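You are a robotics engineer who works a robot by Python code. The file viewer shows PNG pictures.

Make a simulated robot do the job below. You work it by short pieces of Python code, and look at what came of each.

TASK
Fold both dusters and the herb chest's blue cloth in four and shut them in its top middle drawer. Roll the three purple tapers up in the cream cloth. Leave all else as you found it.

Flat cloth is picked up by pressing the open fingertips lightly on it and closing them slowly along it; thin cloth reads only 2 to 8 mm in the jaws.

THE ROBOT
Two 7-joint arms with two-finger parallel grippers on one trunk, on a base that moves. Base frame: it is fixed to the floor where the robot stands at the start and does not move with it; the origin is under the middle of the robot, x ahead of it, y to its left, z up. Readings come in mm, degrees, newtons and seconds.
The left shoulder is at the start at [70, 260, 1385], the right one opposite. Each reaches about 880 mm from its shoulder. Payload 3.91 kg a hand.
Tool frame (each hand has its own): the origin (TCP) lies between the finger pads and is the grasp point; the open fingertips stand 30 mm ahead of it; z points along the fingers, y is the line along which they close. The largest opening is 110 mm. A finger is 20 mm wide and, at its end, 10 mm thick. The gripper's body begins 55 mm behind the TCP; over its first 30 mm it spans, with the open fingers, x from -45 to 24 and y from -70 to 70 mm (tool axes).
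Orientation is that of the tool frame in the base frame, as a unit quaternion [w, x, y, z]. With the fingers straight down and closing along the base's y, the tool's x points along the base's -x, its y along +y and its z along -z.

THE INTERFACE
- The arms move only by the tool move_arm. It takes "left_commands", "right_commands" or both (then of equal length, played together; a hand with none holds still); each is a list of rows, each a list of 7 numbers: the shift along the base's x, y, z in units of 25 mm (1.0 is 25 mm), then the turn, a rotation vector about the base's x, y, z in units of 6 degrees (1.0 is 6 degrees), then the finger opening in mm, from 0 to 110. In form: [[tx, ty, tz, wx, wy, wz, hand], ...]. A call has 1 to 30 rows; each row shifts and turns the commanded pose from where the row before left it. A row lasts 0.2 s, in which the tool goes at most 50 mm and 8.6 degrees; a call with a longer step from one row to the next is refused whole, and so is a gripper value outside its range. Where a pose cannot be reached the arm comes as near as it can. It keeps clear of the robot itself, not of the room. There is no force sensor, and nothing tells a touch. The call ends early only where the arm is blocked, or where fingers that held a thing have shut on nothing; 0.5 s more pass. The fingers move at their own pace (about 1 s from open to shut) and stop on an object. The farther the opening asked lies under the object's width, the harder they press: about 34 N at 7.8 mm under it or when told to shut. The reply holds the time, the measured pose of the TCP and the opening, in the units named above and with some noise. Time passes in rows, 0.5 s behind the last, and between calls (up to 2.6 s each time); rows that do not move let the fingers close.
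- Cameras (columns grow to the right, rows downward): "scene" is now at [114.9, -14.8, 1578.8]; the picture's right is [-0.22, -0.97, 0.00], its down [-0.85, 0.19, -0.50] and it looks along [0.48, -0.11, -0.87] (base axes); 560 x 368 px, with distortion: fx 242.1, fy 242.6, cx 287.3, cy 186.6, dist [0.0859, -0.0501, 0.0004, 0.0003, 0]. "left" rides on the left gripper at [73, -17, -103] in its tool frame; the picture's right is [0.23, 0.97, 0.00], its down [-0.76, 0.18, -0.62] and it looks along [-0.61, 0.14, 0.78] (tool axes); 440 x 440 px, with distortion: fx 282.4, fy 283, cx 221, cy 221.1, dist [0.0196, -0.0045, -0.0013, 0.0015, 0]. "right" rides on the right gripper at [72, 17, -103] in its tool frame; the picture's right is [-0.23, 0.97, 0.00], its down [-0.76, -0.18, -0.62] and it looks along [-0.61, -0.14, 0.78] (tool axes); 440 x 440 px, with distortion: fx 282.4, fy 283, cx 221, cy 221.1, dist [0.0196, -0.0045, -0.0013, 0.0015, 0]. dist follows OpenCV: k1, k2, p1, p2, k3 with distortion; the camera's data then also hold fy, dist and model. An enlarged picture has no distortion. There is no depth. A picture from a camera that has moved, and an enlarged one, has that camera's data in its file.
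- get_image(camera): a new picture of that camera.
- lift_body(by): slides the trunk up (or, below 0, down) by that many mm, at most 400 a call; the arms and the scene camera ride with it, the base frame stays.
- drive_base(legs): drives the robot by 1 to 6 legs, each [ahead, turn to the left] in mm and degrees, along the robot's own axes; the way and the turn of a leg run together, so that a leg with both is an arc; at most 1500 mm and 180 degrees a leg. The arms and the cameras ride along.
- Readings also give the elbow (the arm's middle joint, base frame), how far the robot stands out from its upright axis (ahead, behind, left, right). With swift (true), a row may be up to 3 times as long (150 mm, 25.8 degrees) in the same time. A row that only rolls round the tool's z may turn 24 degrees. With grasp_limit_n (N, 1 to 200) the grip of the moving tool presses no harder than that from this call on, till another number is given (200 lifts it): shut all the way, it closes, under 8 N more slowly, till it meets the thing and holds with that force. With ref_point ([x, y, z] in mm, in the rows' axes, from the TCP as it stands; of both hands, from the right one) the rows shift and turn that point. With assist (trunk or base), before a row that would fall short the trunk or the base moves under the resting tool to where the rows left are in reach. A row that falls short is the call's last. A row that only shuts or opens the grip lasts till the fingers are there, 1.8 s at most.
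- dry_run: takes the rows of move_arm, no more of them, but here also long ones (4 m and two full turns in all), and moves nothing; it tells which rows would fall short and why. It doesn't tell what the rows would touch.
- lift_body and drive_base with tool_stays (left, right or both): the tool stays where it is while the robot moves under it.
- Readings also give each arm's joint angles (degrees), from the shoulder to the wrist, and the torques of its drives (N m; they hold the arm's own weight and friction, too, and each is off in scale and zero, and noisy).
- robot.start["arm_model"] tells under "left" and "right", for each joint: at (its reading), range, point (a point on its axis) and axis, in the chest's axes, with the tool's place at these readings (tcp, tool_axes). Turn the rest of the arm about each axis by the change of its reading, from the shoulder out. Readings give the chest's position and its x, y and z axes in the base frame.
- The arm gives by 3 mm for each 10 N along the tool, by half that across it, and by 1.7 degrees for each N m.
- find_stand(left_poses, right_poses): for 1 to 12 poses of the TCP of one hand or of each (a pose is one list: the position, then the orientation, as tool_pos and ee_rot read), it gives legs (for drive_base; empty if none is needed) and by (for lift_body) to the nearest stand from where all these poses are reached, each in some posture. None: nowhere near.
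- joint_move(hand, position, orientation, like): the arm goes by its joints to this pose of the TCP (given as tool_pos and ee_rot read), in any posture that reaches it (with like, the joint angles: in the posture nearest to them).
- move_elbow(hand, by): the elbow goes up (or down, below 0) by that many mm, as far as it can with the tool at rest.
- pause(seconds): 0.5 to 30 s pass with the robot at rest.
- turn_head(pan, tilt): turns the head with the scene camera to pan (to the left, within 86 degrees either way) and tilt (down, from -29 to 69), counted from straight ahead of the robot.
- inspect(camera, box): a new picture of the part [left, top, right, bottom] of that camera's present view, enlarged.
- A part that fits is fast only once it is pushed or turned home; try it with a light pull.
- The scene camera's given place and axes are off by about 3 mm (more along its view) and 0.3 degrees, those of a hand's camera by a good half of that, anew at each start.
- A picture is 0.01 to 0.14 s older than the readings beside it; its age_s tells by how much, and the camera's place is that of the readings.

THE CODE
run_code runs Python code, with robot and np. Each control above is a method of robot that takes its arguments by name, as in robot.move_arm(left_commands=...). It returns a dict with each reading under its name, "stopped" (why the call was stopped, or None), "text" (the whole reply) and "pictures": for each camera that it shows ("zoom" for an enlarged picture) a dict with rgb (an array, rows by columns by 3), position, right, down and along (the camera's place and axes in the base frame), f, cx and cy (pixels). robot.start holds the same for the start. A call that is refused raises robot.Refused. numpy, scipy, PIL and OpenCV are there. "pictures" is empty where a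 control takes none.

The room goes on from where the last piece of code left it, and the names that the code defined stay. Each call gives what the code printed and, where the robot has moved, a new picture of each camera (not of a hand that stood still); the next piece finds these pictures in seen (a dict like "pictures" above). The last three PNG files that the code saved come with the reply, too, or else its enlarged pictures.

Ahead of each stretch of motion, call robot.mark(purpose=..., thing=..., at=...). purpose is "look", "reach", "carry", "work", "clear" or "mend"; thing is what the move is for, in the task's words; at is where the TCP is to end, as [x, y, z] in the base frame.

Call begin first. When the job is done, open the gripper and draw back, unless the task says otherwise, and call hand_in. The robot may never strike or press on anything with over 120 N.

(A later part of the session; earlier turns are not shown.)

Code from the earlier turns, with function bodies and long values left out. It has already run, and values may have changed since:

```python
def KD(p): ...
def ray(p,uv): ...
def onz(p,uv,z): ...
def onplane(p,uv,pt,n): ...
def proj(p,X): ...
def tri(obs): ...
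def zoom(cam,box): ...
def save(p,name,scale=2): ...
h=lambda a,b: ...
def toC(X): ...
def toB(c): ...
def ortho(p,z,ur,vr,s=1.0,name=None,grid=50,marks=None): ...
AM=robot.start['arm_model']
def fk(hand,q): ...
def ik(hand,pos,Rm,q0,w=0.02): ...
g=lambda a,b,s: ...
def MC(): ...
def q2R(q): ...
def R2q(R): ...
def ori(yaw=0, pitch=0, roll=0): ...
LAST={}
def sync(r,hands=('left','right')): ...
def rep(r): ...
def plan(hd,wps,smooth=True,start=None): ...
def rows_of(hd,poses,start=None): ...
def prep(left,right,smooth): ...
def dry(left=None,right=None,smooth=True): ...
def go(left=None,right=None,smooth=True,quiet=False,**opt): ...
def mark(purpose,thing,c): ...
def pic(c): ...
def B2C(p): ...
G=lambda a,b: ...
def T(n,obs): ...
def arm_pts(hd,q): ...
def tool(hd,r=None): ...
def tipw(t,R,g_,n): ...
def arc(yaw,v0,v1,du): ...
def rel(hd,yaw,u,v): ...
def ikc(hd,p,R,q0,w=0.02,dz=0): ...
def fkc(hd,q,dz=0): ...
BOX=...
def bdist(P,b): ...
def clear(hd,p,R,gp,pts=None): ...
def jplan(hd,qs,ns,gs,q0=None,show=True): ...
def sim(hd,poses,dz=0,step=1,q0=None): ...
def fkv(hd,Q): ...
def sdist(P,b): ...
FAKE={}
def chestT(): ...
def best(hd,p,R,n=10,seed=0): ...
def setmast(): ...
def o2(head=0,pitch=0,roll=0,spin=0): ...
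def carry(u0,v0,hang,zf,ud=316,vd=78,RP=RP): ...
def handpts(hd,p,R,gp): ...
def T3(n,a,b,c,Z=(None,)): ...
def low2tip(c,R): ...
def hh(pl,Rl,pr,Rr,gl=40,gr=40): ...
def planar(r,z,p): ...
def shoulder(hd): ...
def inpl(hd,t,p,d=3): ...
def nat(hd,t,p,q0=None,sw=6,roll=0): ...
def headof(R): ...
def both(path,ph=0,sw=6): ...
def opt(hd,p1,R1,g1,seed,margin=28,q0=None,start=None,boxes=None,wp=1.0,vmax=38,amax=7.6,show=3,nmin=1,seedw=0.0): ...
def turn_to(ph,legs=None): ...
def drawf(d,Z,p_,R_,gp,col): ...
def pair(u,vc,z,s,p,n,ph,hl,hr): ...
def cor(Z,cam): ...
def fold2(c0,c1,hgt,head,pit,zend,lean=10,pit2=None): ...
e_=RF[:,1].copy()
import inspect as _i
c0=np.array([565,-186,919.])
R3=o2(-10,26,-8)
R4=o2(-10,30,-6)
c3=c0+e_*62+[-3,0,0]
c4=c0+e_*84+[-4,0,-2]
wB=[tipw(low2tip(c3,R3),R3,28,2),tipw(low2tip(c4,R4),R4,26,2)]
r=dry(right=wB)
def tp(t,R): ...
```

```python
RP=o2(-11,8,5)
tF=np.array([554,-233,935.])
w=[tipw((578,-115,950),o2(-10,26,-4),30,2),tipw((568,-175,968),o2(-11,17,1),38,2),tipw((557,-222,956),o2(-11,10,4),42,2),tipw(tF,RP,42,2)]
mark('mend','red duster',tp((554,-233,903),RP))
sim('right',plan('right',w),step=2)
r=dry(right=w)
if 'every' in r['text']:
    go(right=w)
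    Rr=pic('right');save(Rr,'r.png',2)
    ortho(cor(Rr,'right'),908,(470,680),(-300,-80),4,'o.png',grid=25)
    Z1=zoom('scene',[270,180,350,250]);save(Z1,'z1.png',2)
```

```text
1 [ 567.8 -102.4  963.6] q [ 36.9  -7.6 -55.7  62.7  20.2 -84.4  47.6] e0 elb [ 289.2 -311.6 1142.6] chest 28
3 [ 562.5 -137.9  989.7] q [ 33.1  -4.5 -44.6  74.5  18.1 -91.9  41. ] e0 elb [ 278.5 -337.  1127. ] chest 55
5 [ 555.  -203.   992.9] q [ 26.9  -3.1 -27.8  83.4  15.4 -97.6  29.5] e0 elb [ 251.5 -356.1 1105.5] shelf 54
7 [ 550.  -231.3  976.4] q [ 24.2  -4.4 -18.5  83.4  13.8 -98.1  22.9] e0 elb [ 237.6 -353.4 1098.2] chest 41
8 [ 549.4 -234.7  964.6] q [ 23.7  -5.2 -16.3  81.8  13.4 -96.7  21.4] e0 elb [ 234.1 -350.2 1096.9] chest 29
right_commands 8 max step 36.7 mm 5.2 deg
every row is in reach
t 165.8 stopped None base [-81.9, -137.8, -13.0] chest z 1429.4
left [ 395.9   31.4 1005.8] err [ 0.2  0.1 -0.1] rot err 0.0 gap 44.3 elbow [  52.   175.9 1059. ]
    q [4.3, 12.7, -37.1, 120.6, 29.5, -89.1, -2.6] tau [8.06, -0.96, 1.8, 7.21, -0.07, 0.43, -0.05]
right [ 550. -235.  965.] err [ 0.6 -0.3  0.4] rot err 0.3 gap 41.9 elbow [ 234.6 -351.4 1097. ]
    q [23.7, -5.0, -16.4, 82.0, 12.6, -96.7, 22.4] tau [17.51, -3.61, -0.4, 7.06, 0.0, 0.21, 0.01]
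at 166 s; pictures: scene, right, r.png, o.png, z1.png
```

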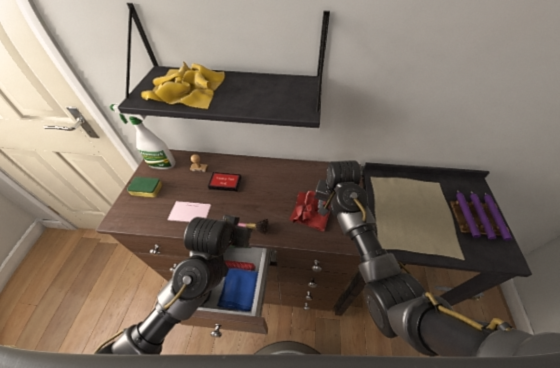

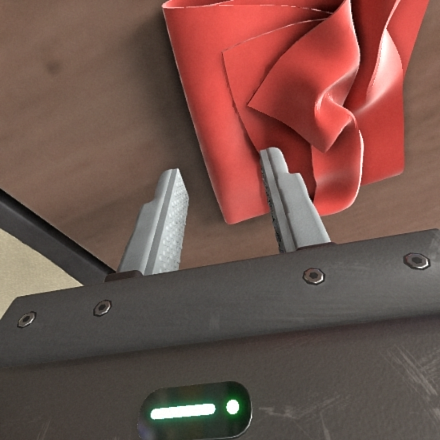

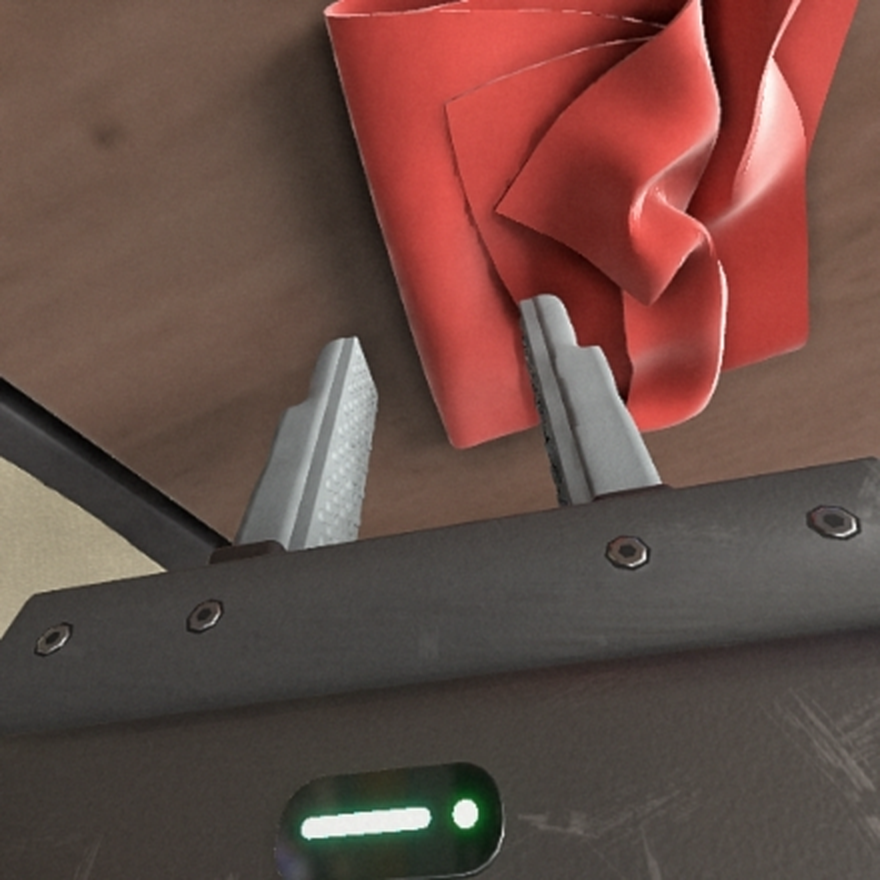

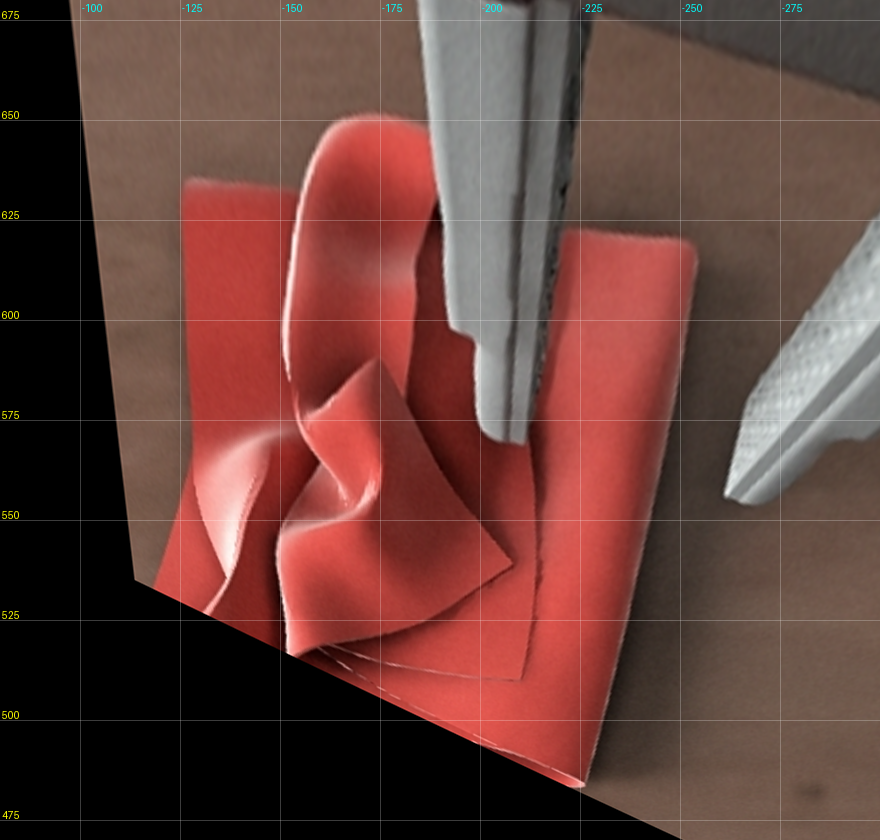

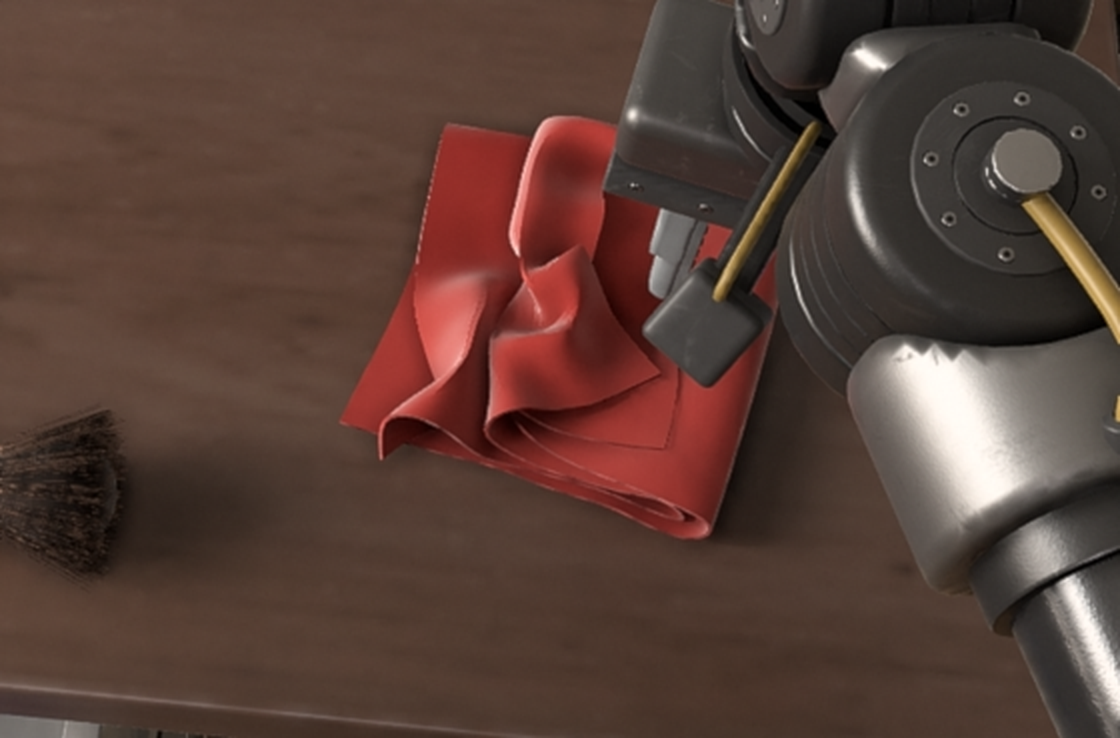

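```python
RP=o2(-11,4,8);eP=np.array([np.sin(np.radians(11)),np.cos(np.radians(11)),0])
pad=np.array([557.5,-217.8,0])
def tc(gp,z): t=pad-eP*gp/2;t[2]=z;return t
w=[tipw(tc(38,915),o2(-11,5,7),38,2),tipw(tc(36,903),RP,36,3)]
r=dry(right=w)
if 'every' in r['text']:
    go(right=w)
    Z3=zoom('right',[130,60,330,260]);save(Z3,'z3.png',2)
```

```text
right_commands 5 max step 12.0 mm 1.8 deg
every row is in reach
t 167.4 stopped None base [-81.9, -137.8, -13.0] chest z 1429.5
left [ 395.4   31.2 1006. ] err [-0.3 -0.2  0.1] rot err 0.0 gap 44.3 elbow [  52.   175.9 1059. ]
    q [4.3, 12.6, -37.1, 120.6, 29.5, -89.1, -2.6] tau [8.0, -1.2, 1.64, 7.29, -0.07, 0.42, -0.02]
right [ 552.  -239.9  934.2] err [ 0.8 -0.8  1.6] rot err 0.1 gap 35.0 elbow [ 232.5 -333.1 1100. ]
    q [23.7, -8.5, -7.1, 75.4, 10.4, -92.8, 16.7] tau [16.11, -4.03, -1.55, 6.27, -0.11, 0.3, 0.03]
at 167 s; pictures: scene, right, z3.png
```

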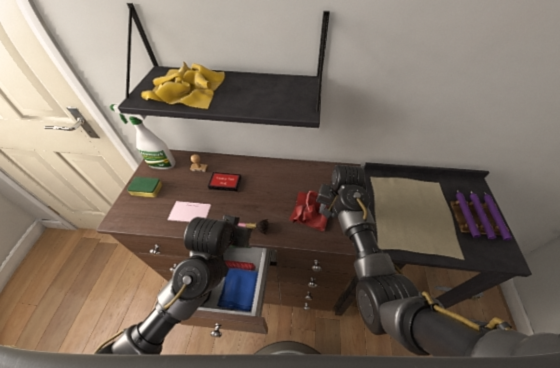

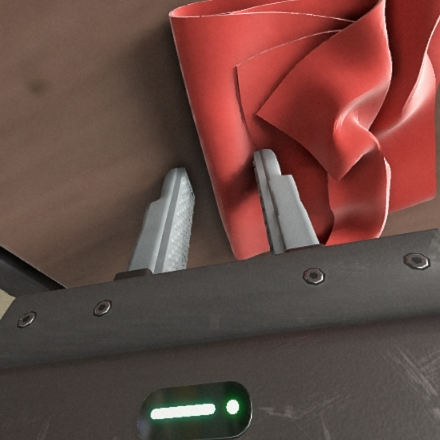

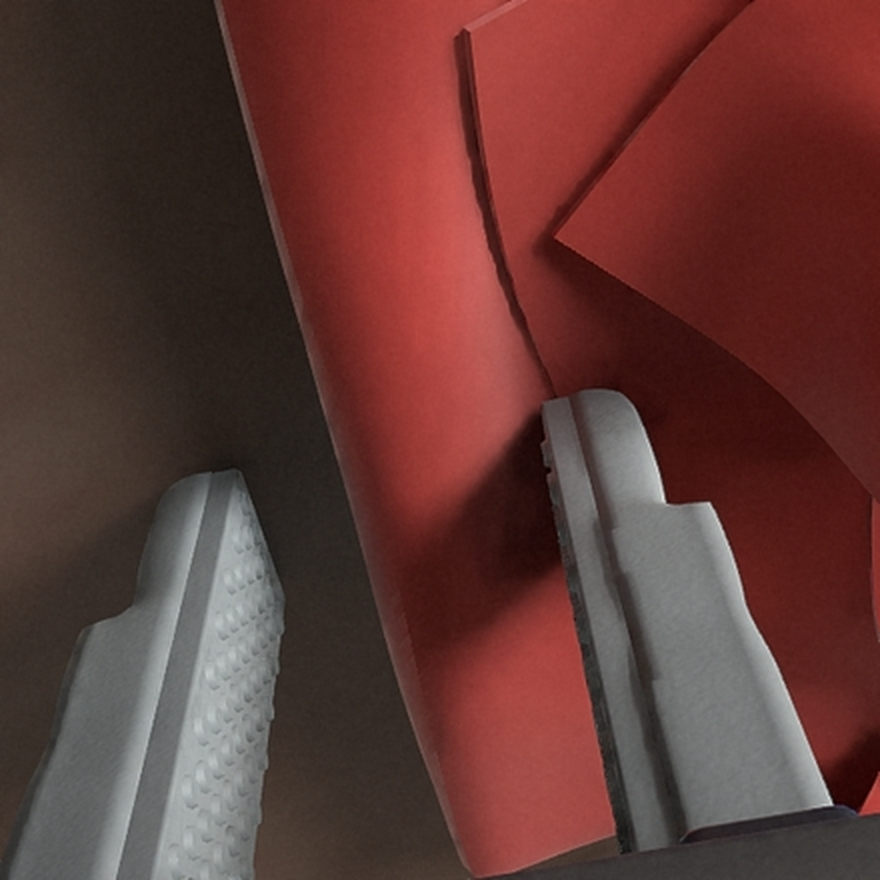

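```python
w=[tipw(tc(24,902),RP,24,3),tipw(tc(10,902),RP,8,4),tipw(tc(8,902.5),RP,0,2)]
go(right=w,smooth=False)
Z3=zoom('right',[130,40,350,260]);save(Z3,'z3.png',2)
Z1=zoom('scene',[270,180,350,250]);save(Z1,'z1.png',2)
```

```text
t 174.3 stopped None base [-81.9, -137.8, -13.0] chest z 1429.5
left [ 395.2   31.1 1006.2] err [-0.5 -0.3  0.3] rot err 0.0 gap 44.3 elbow [  52.   175.9 1059. ]
    q [4.3, 12.7, -37.1, 120.6, 29.5, -89.1, -2.6] tau [8.11, -0.99, 1.63, 7.3, -0.09, 0.44, -0.03]
right [ 554.3 -226.3  934.9] err [ 0.4 -0.9  2.8] rot err 0.3 gap 7.8 elbow [ 237.1 -328.3 1104. ]
    q [24.7, -9.1, -8.7, 73.6, 10.9, -92.2, 17.9] tau [14.53, -4.89, -1.4, 5.08, -0.26, 0.15, -0.05]
at 174 s; pictures: scene, right, z3.png, z1.png
```

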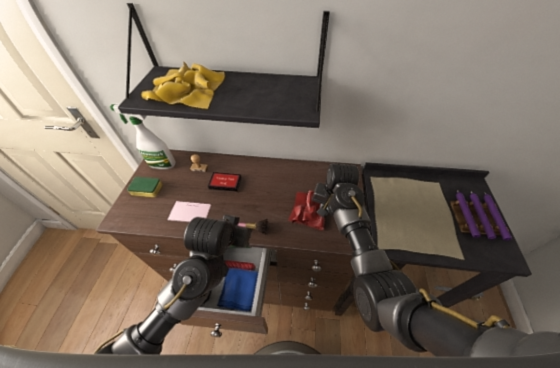

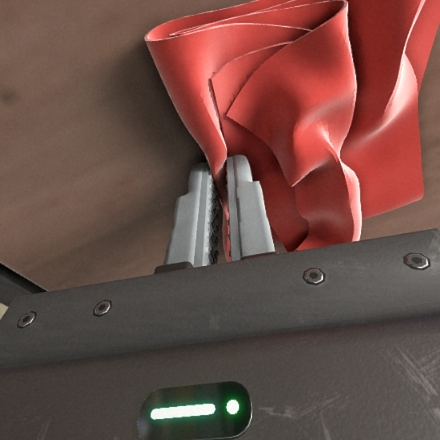

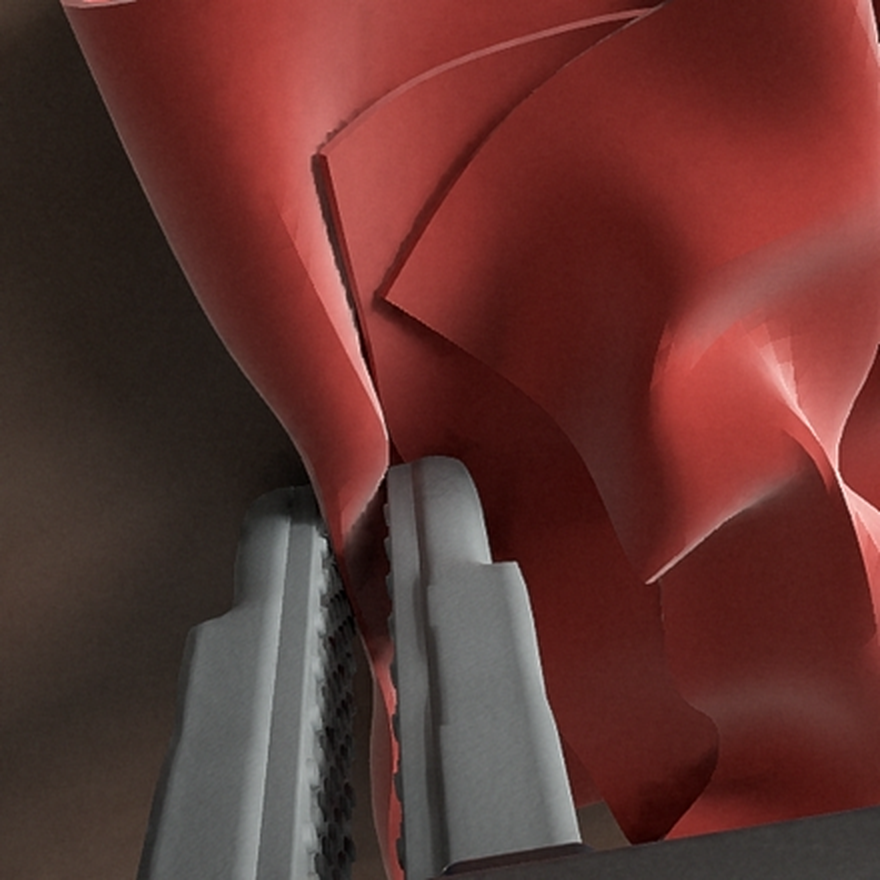

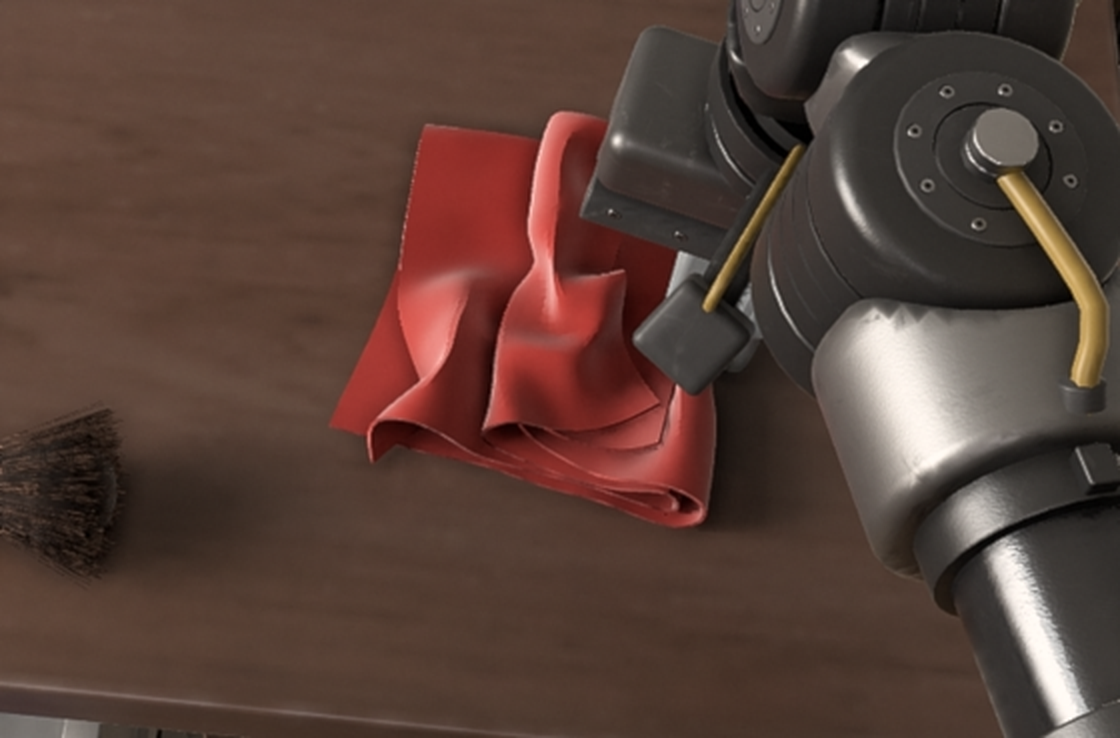

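```python
mark('carry','red duster',tp((318,88,757),o2(0,-2)))
w=[tipw((552,-215,925),o2(-11,7,5),0,2),tipw((538,-200,975),o2(-11,12,0),0,3)]
sim('right',plan('right',w),step=2)
r=dry(right=w)
if 'every' in r['text']:
    go(right=w)
    Z1=zoom('scene',[270,180,350,250]);save(Z1,'z1.png',2)
    Z2=zoom('left',[0,80,150,230]);save(Z2,'z2.png',2)
    Rr=pic('right');save(Rr,'r.png',2)
```

```text
1 [ 551.3 -221.5  942.4] q [ 24.4  -8.1 -12.6  75.6  12.  -93.1  20.1] e0 elb [ 235.3 -332.8 1101.9] chest 9
3 [ 543.6 -211.5  969. ] q [ 24.7  -5.1 -21.9  81.1  14.  -97.4  25.9] e0 elb [ 238.5 -347.3 1100.4] chest 35
5 [ 531.9 -198.8 1004.3] q [  26.8   -1.8  -31.7   87.4   15.  -103.7   33.2] e0 elb [ 250.5 -362.7 1104.5] shelf 59
right_commands 5 max step 20.9 mm 2.4 deg
every row is in reach
t 175.9 stopped None base [-81.9, -137.8, -13.0] chest z 1429.4
left [ 395.7   31.2 1005.9] err [-0.  -0.2  0. ] rot err 0.0 gap 44.3 elbow [  52.   175.9 1059. ]
    q [4.3, 12.7, -37.1, 120.6, 29.5, -89.1, -2.6] tau [8.25, -0.35, 1.51, 7.29, -0.09, 0.43, 0.0]
right [ 532.8 -199.1 1004.8] err [ 1.  -0.3  0.5] rot err 0.3 gap 4.7 elbow [ 251.5 -363.5 1105. ]
    q [26.9, -1.6, -32.2, 87.5, 15.8, -103.7, 32.9] tau [16.48, -5.03, 1.59, 6.25, 0.0, 0.33, -0.08]
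at 176 s; pictures: scene, right, z1.png, z2.png, r.png
```

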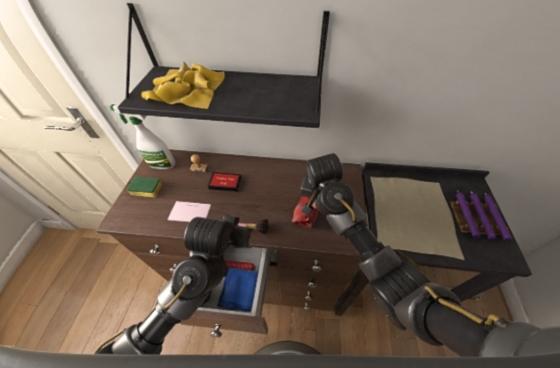

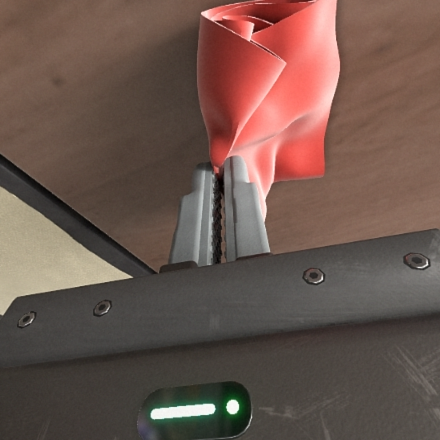

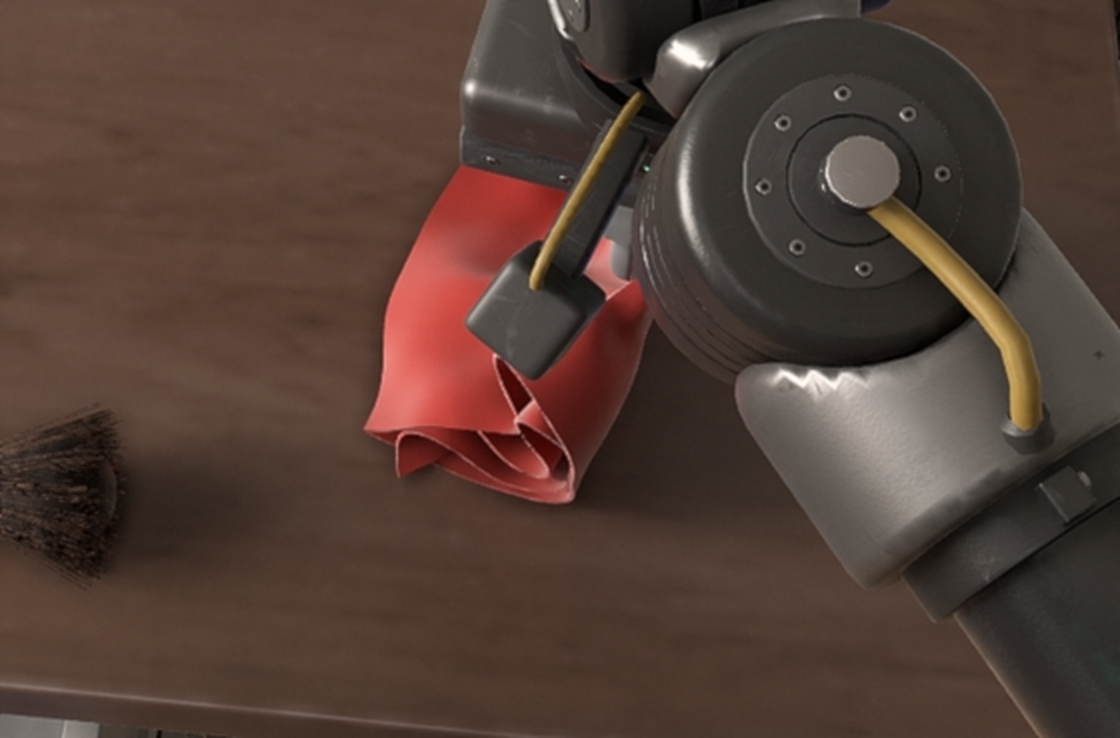

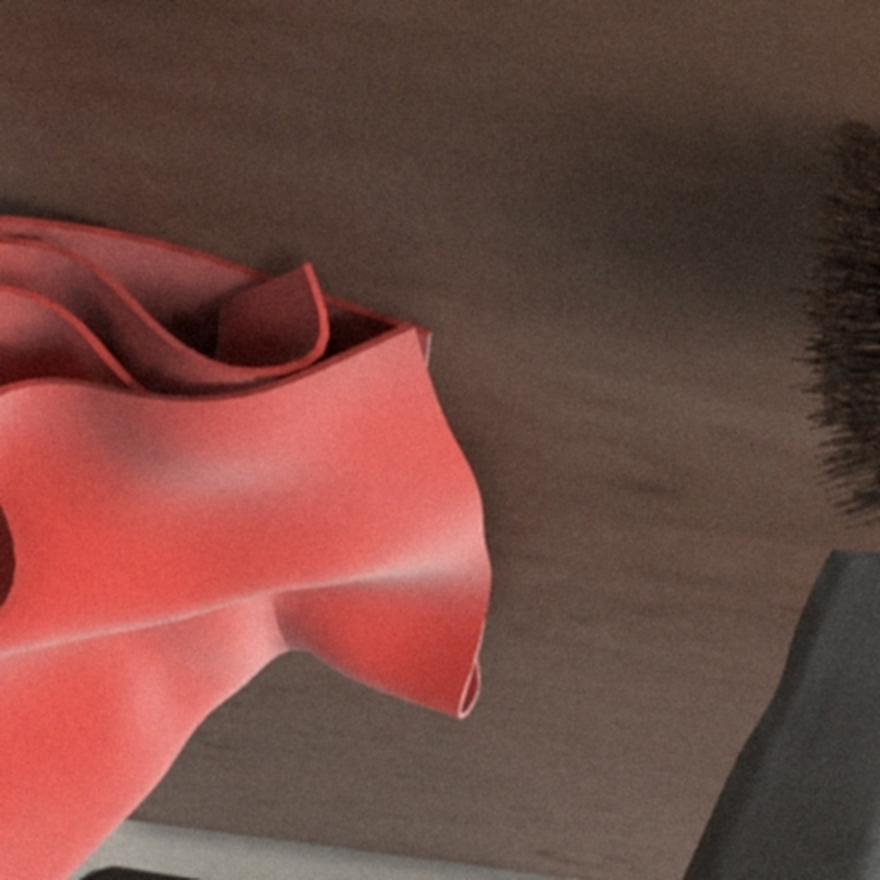

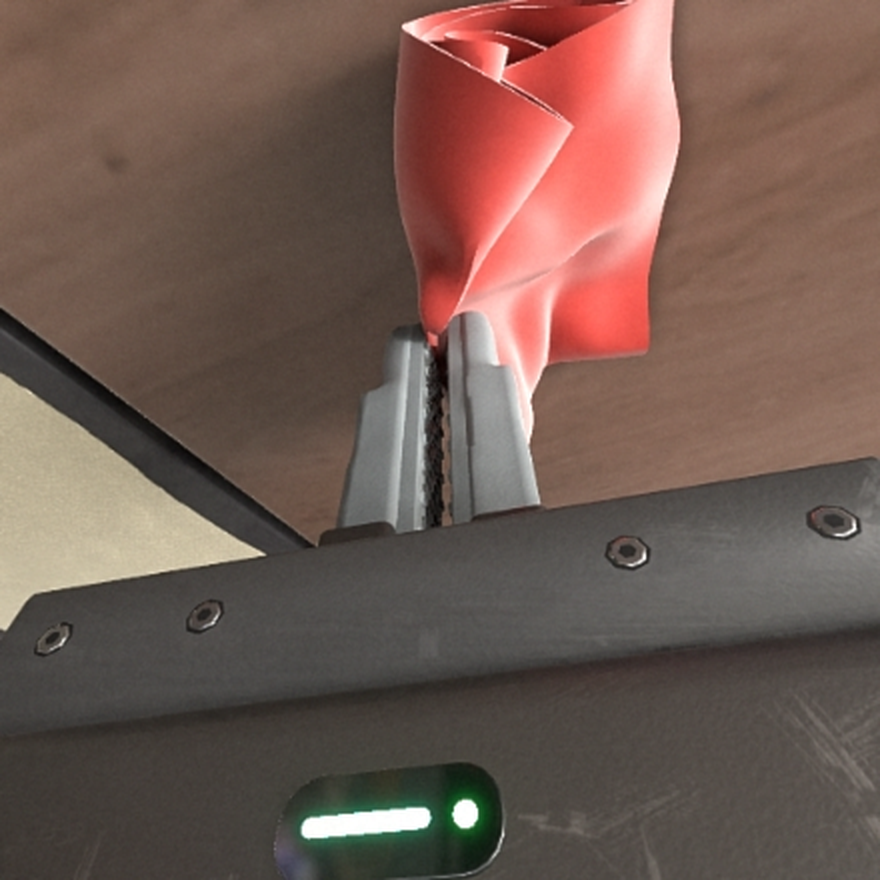

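```python
Z1=zoom('scene',[292,208,316,232]);save(Z1,'z1.png',2)
Z3=zoom('right',[170,0,350,180]);save(Z3,'z3.png',2)
Z2=zoom('left',[0,110,90,200]);save(Z2,'z2.png',2)
```

```text
at 176 s; pictures: z1.png, z3.png, z2.png
```

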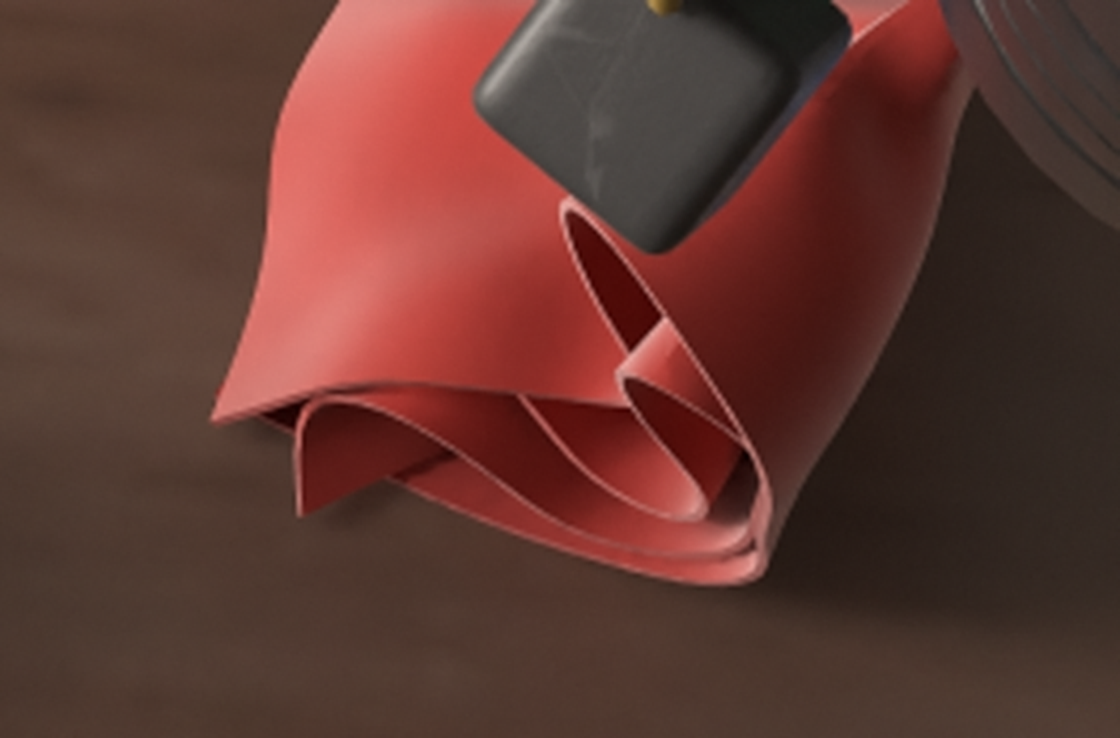

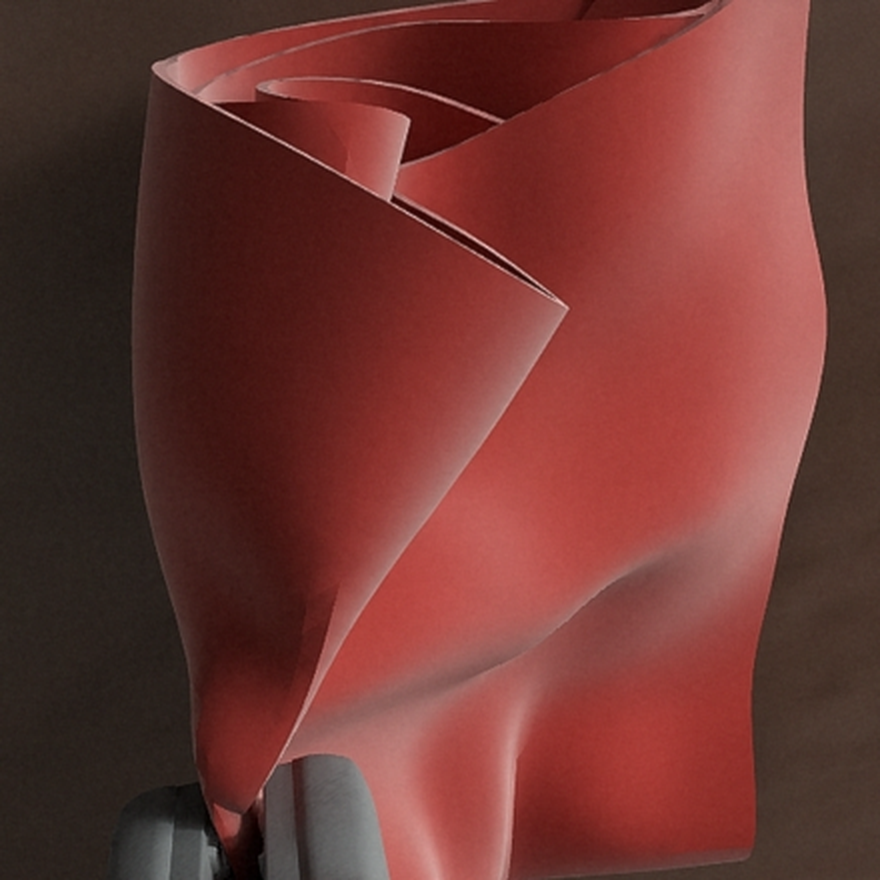

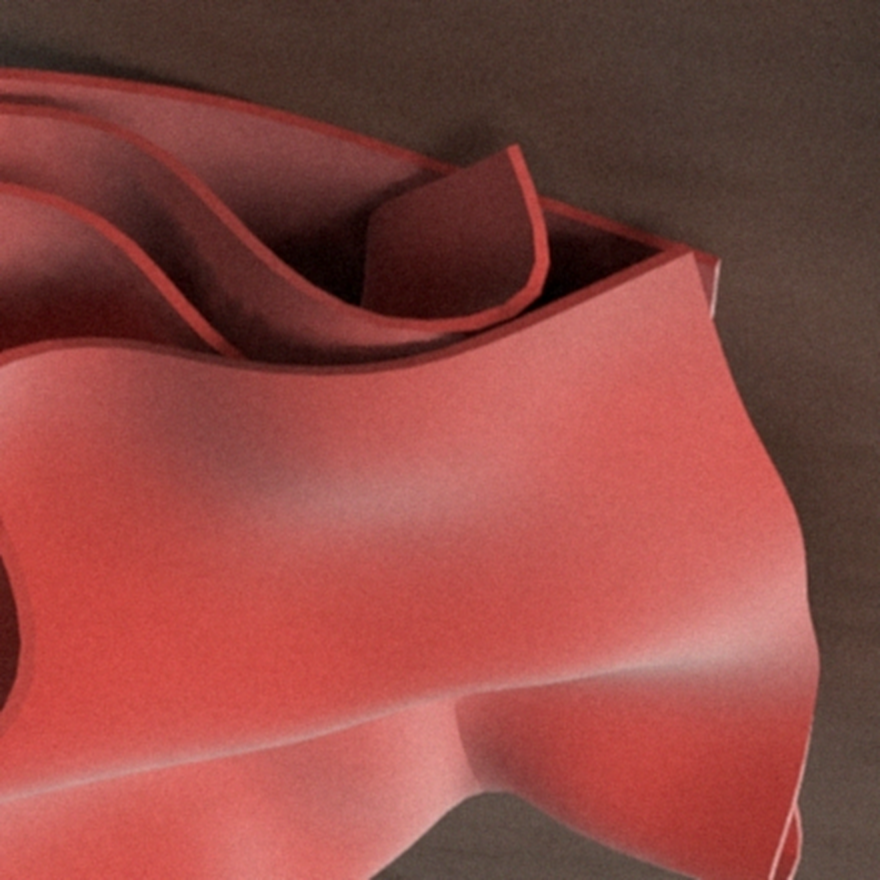

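```python
w=[tipw((522,-200,1010),o2(-11,17,0),0,2),tipw((500,-208,1045),o2(-11,22,0),0,2)]
sim('right',plan('right',w),step=2)
r=dry(right=w)
if 'every' in r['text']:
    go(right=w)
    Z1=zoom('scene',[280,180,340,240]);save(Z1,'z1.png',2)
    Z2=zoom('left',[0,80,150,230]);save(Z2,'z2.png',2)
    Rr=pic('right');save(Rr,'r.png',2)
```

```text
1 [ 523.3 -198.4 1021.5] q [  26.8    0.4  -35.5   92.5   15.9 -105.9   35.7] e0 elb [ 252.2 -375.4 1103.2] shelf 69
3 [ 502.  -200.6 1055.8] q [  27.6    4.8  -42.1  102.7   15.3 -110.5   42.7] e0 elb [ 257.6 -401.6 1104.6] shelf 94
4 [ 489.  -205.9 1072.8] q [  24.6    3.8  -36.9  108.2    0.3 -112.    52.1] e3 elb [ 241.5 -399.1 1095.5] shelf 103
right_commands 4 max step 22.1 mm 2.5 deg
every row is in reach
t 177.7 stopped None base [-81.9, -137.8, -13.0] chest z 1429.4
left [ 396.1   31.5 1005.6] err [ 0.4  0.1 -0.3] rot err 0.0 gap 44.3 elbow [  52.   175.9 1059. ]
    q [4.3, 12.7, -37.1, 120.6, 29.5, -89.1, -2.6] tau [8.3, -0.64, 1.65, 7.27, -0.09, 0.4, -0.06]
right [ 490.2 -205.9 1072.8] err [ 1.2 -0.1 -0. ] rot err 0.2 gap 4.7 elbow [ 262.7 -416.8 1108. ]
    q [28.5, 7.5, -45.4, 108.0, 15.3, -113.2, 46.2] tau [15.75, -3.4, 3.36, 5.43, 0.17, 0.31, -0.06]
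at 178 s; pictures: scene, right, z1.png, z2.png, r.png
```

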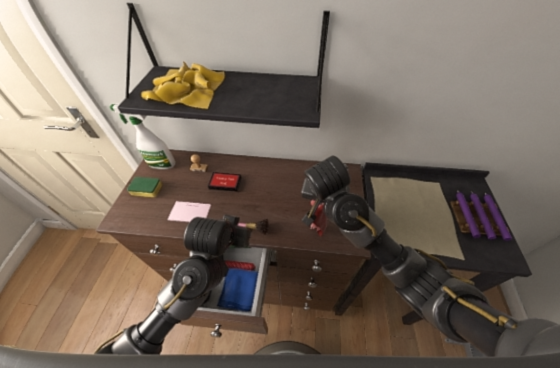

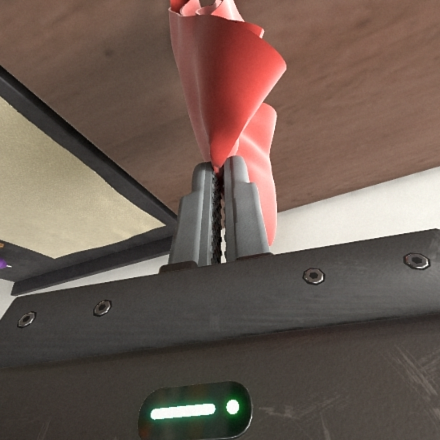

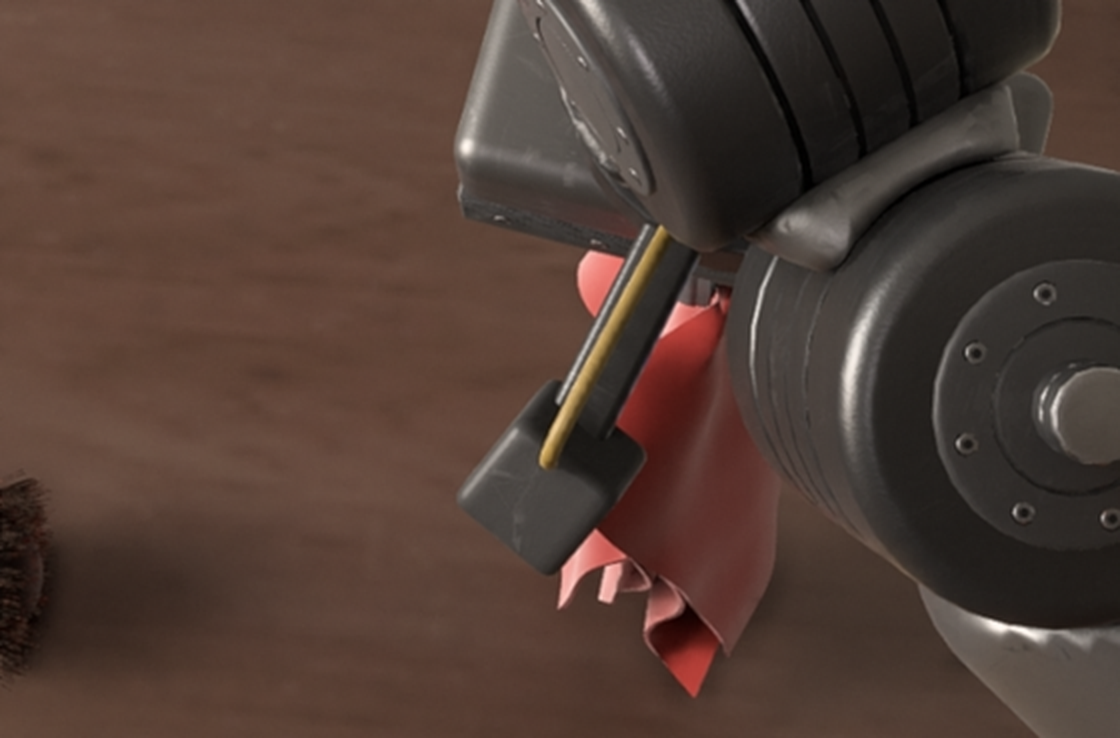

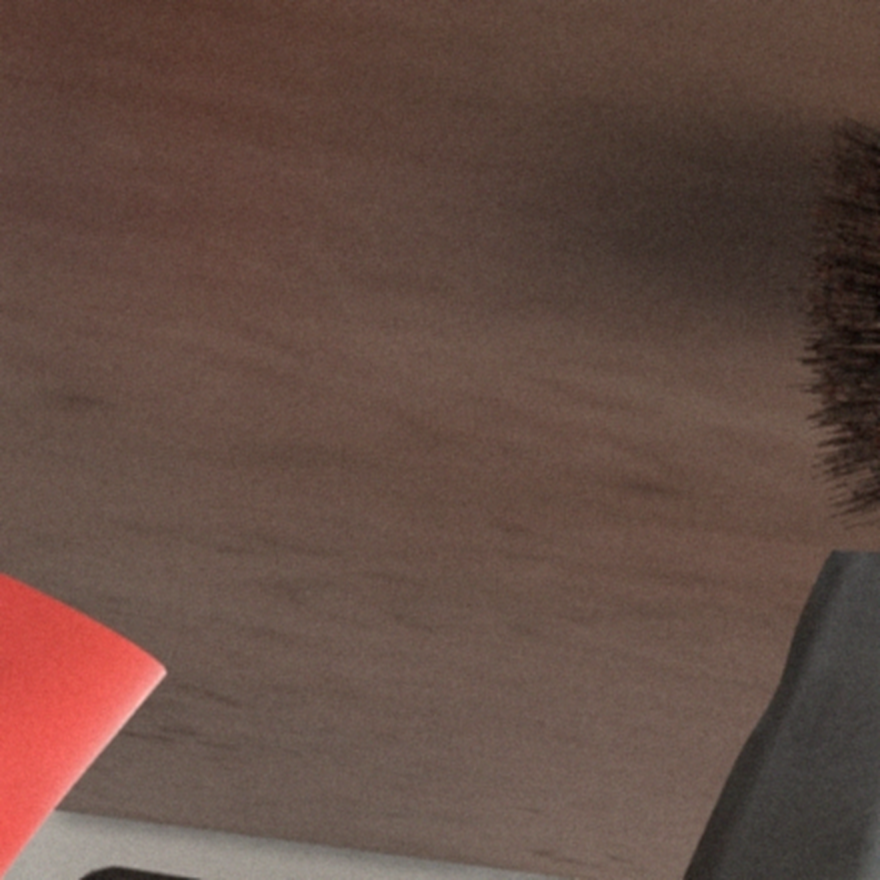

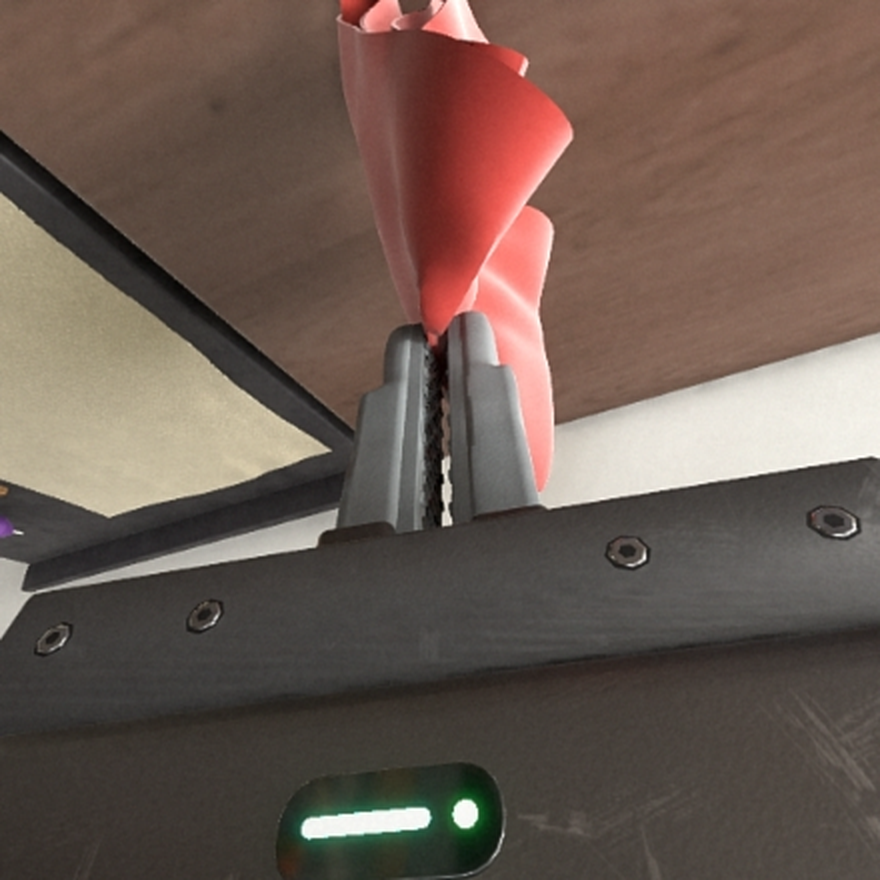

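```python
print({k:v for k,v in LAST.items() if k!='text'})
def laypath(u=318):
    return [tipw((u+12,112,930),o2(3,10,0),0,4),tipw((u+4,113,890),o2(0,4,0),0,2),tipw((u,85,870),o2(0,2,-2),0,2),tipw((u,50,835),o2(0,0,-6),0,2),tipw((u,22,795),o2(0,0,-11),0,2),tipw((u,9,762),o2(0,0,-15),0,2)]
for ph in (42,48,55):
    FAKE['s']=(-32,-157,ph,1430);print('heading',ph)
    b=best('right',*laypath()[0][:2],n=6);q=b[2]
    sim('right',[(p,R,0) for p,R,_,_ in laypath()],q0=q)
FAKE.clear()
```

```text
{'stopped': None, 'time': 177.7, 'left_tool_pos': [384.4, -100.5, 1005.6], 'left_ee_rot': [0.252, 0.22, 0.941, -0.059], 'left_finger_gap': 44.3, 'left_joint angles': [4.3, 12.7, -37.1, 120.6, 29.5, -89.1, -2.6], 'left_joint torques': [8.3, -0.64, 1.65, 7.27, -0.09, 0.4, -0.06], 'left_elbow': [107.0, 149.0, 1059.0], 'right_tool_pos': [395.2, -355.7, 1072.8], 'right_ee_rot': [0.183, 0.257, 0.947, -0.05], 'right_finger_gap': 4.7, 'right_joint angles': [28.5, 7.5, -45.4, 108.0, 15.3, -113.2, 46.2], 'right_joint torques': [15.75, -3.4, 3.36, 5.43, 0.17, 0.31, -0.06], 'right_elbow': [111.0, -480.0, 1108.0], 'trunk travel left (down, up)': [-940.0, 0.0], 'robot x, y, heading': [-81.9, -137.8, -13.0], 'stands out': [540.0, 280.0, 400.0, 360.0], 'chest position': [-85.5, -139.0, 1429.4], 'chest axes': [[0.9738, -0.2274, -0.0005], [0.2274, 0.9738, -0.0003], [0.0006, 0.0002, 1.0]], 'head pan, tilt': [0.1, 52.0], "left joints allow a turn about the tool's z of": [210.0, -190.0], "right joints allow a turn about the tool's z of": [130.0, -30.0], 'stopped in leg 3': "the robot was blocked (the scanner: something stands in the base's way); the commanded pose is now the measured one"}
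heading 42
1 [324.8 111.7 959.5] q [  18.4   -0.2  -47.3   95.4   10.9 -107.7   74.5] e0 elb [ 281.4 -192.2 1077.8] chest 77
2 [319.9 113.  919.9] q [  14.7   -4.1  -39.9   88.5   11.6 -102.    70.4] e0 elb [ 250.8 -189.7 1072.4] dL 77
3 [317.  86. 900.] q [  11.4   -3.   -37.7   89.1   11.3 -101.8   68.4] e0 elb [ 241.5 -208.7 1065.5] chest 71
4 [318.   53.1 864.8] q [   8.6   -2.1  -35.1   86.1   10.8 -100.3   66.1] e0 elb [ 233.8 -225.5 1060.7] chest 46
5 [318.   27.7 824.4] q [  8.2  -1.3 -35.7  79.1  10.6 -97.4  66.5] e0 elb [ 235.  -230.9 1059.7] dP 36
6 [318.   16.8 791. ] q [  9.6  -2.2 -36.2  70.   10.4 -93.8  67.1] e0 elb [ 237.1 -220.5 1062.1] dP 4
heading 48
1 [324.8 111.7 959.5] q [  15.6    4.   -43.4  100.8   10.7 -109.4   76.9] e0 elb [ 294.5 -190.9 1071.1] chest 77
2 [319.9 113.  919.9] q [  11.8   -0.2  -36.1   94.1   11.8 -103.6   72.1] e0 elb [ 261.5 -190.4 1064.8] dL 77
3 [317.  86. 900.] q [   8.3    0.4  -33.7   94.5   11.7 -103.1   69.8] e0 elb [ 250.9 -210.  1059.2] chest 71
4 [318.   53.1 864.8] q [   5.2    0.9  -30.7   91.3   11.4 -101.4   67.1] e0 elb [ 241.5 -227.5 1055.4] chest 46
5 [318.   27.7 824.4] q [  4.6   1.6 -31.2  84.4  11.2 -98.4  67.5] e0 elb [ 242.1 -233.5 1054.7] dP 36
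6 [318.   16.8 791. ] q [  5.8   0.9 -31.7  75.7  11.  -95.1  67.9] e0 elb [ 243.6 -223.9 1056.2] dP 4
heading 55
1 [324.8 111.7 959.5] q [  11.5    8.5  -38.3  106.8   10.4 -110.9   79.4] e0 elb [ 307.9 -189.  1065.4] chest 77
2 [319.9 113.  919.9] q [   7.7    3.7  -31.   100.2   12.1 -104.9   73.7] e0 elb [ 272.2 -190.7 1058.4] dL 77
3 [317.  86. 900.] q [   4.     3.8  -28.4  100.4   12.3 -104.1   71. ] e0 elb [ 260.3 -211.1 1054.4] chest 71
4 [318.   53.1 864.8] q [   0.6    3.7  -25.1   96.9   12.2 -102.1   67.9] e0 elb [ 248.7 -229.  1052. ] chest 46
5 [318.   27.7 824.4] q [ -0.2   4.2 -25.4  90.   12.  -99.   68.1] e0 elb [ 248.6 -235.3 1051.7] dP 36
6 [318.   16.8 791. ] q [  1.    3.6 -25.8  81.6  11.8 -95.9  68.5] e0 elb [ 249.6 -226.3 1052.2] dP 4
at 178 s; pictures: none, as the robot has not moved
```

```python
w=[tipw((440,-185,1050),o2(-14,28,0),0,2),tipw((372,-160,1025),o2(-18,30,0),0,3)]
q=sim('right',plan('right',w),step=1)
r=dry(right=w)
```

```text
1 [ 455.7 -192.9 1076. ] q [  24.4    7.2  -45.5  113.     0.1 -112.    62.3] e13 elb [ 239.5 -417.9 1094.1] shelf 137
2 [ 426.3 -181.6 1076.5] q [  25.8   10.3  -54.6  116.1   -0.  -112.    72.6] e21 elb [ 245.7 -434.1 1098.1] chest 143
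3 [ 400.6 -171.7 1073.1] q [  26.3   11.3  -60.2  117.5   -0.  -112.    79.3] e30 elb [ 246.3 -439.3 1098.9] chest 140
4 [ 377.5 -162.9 1064.1] q [  27.    11.9  -65.9  117.8   -0.  -112.    86.1] e35 elb [ 248.  -441.4 1100. ] chest 133
5 [ 357.7 -155.4 1051. ] q [  27.8   11.9  -71.2  117.1   -0.  -112.    92.4] e37 elb [ 250.2 -440.3 1101.2] chest 126
right_commands 5 max step 35.9 mm 3.4 deg
right hand would fall short: row 2, 3, 4 (row 2: joint 6 at its end (1 is at the shoulder); short by 29.0 mm and 3.0 degrees; another posture of the arm reaches the last pose; with assist the robot looks for a place from which the rows are in reach)
at 179 s; pictures: scene
```

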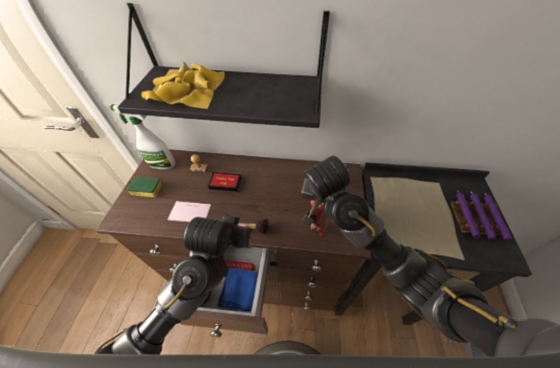

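```python
for (h1,p1,r1,h2,p2,r2) in [(-12,24,14,-14,24,24),(-8,26,12,-8,28,20),(-15,22,18,-20,18,28)]:
    w=[tipw((440,-182,1048),o2(h1,p1,r1),0,2),tipw((372,-155,1025),o2(h2,p2,r2),0,3)]
    q=sim('right',plan('right',w),step=1);print()
```

```text
1 [ 455.9 -195.4 1074.4] q [  24.2    9.   -47.4  115.9   16.7 -110.6   50.8] e0 elb [ 238.6 -429.3 1094. ] shelf 137
2 [ 426.7 -185.9 1074.6] q [  20.4   10.9  -49.7  122.1   17.5 -106.3   56.1] e0 elb [ 215.9 -443.1 1084. ] chest 140
3 [ 400.9 -177.5 1071.3] q [  18.9   12.7  -53.5  125.5   16.2 -104.2   63.3] e0 elb [ 205.9 -454.8 1081. ] chest 136
4 [ 377.6 -169.7 1062.5] q [  17.7   15.1  -57.9  127.6   14.  -100.5   71.7] e0 elb [ 197.9 -469.7 1080. ] chest 131
5 [ 357.5 -162.9 1050. ] q [ 17.8  18.  -63.  128.6  10.8 -95.7  82. ] e0 elb [ 196.5 -487.8 1083. ] chest 125

1 [ 455.6 -195.3 1074.2] q [  24.4    9.4  -48.   116.1   15.9 -110.3   50. ] e0 elb [ 239.4 -431.5 1094.6] shelf 139
2 [ 426.2 -185.7 1074.4] q [  20.9   11.7  -50.9  122.3   15.9 -105.8   54.6] e0 elb [ 218.6 -447.6 1085.7] chest 140
3 [ 400.3 -177.1 1071. ] q [  20.1   13.7  -55.4  125.6   13.8 -104.    62.5] e0 elb [ 212.7 -460.  1084.6] chest 136
4 [ 376.9 -169.1 1062.2] q [  19.9   16.2  -60.5  127.5   10.7 -100.9   71.9] e0 elb [ 209.9 -474.9 1085.9] chest 131
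5 [ 356.8 -162.  1049.9] q [ 21.1  19.  -66.5 128.3   6.3 -97.   83.4] e0 elb [ 214.8 -491.2 1091.5] chest 125

1 [ 456.  -196.3 1074.2] q [  23.1    8.6  -45.8  116.3   18.  -109.9   50.2] e0 elb [ 232.6 -427.6 1090.8] shelf 137
2 [ 426.9 -187.4 1074.5] q [  17.8    9.7  -46.4  122.8   20.3 -104.5   54.2] e0 elb [ 200.8 -438.2 1077.3] chest 139
3 [ 401.4 -179.2 1071.1] q [  15.5   10.9  -49.2  126.    19.9 -102.6   59.8] e0 elb [ 186.3 -446.5 1072.6] chest 136
4 [ 378.4 -171.5 1062.5] q [ 13.   12.4 -52.1 128.   19.3 -99.1  65.6] e0 elb [ 170.5 -457.1 1068.7] chest 131
5 [ 358.7 -164.4 1050.2] q [ 10.7  14.1 -54.8 128.8  18.7 -94.2  71.1] e0 elb [ 155.2 -469.2 1066.2] chest 126
at 179 s; pictures: none, as the robot has not moved
```

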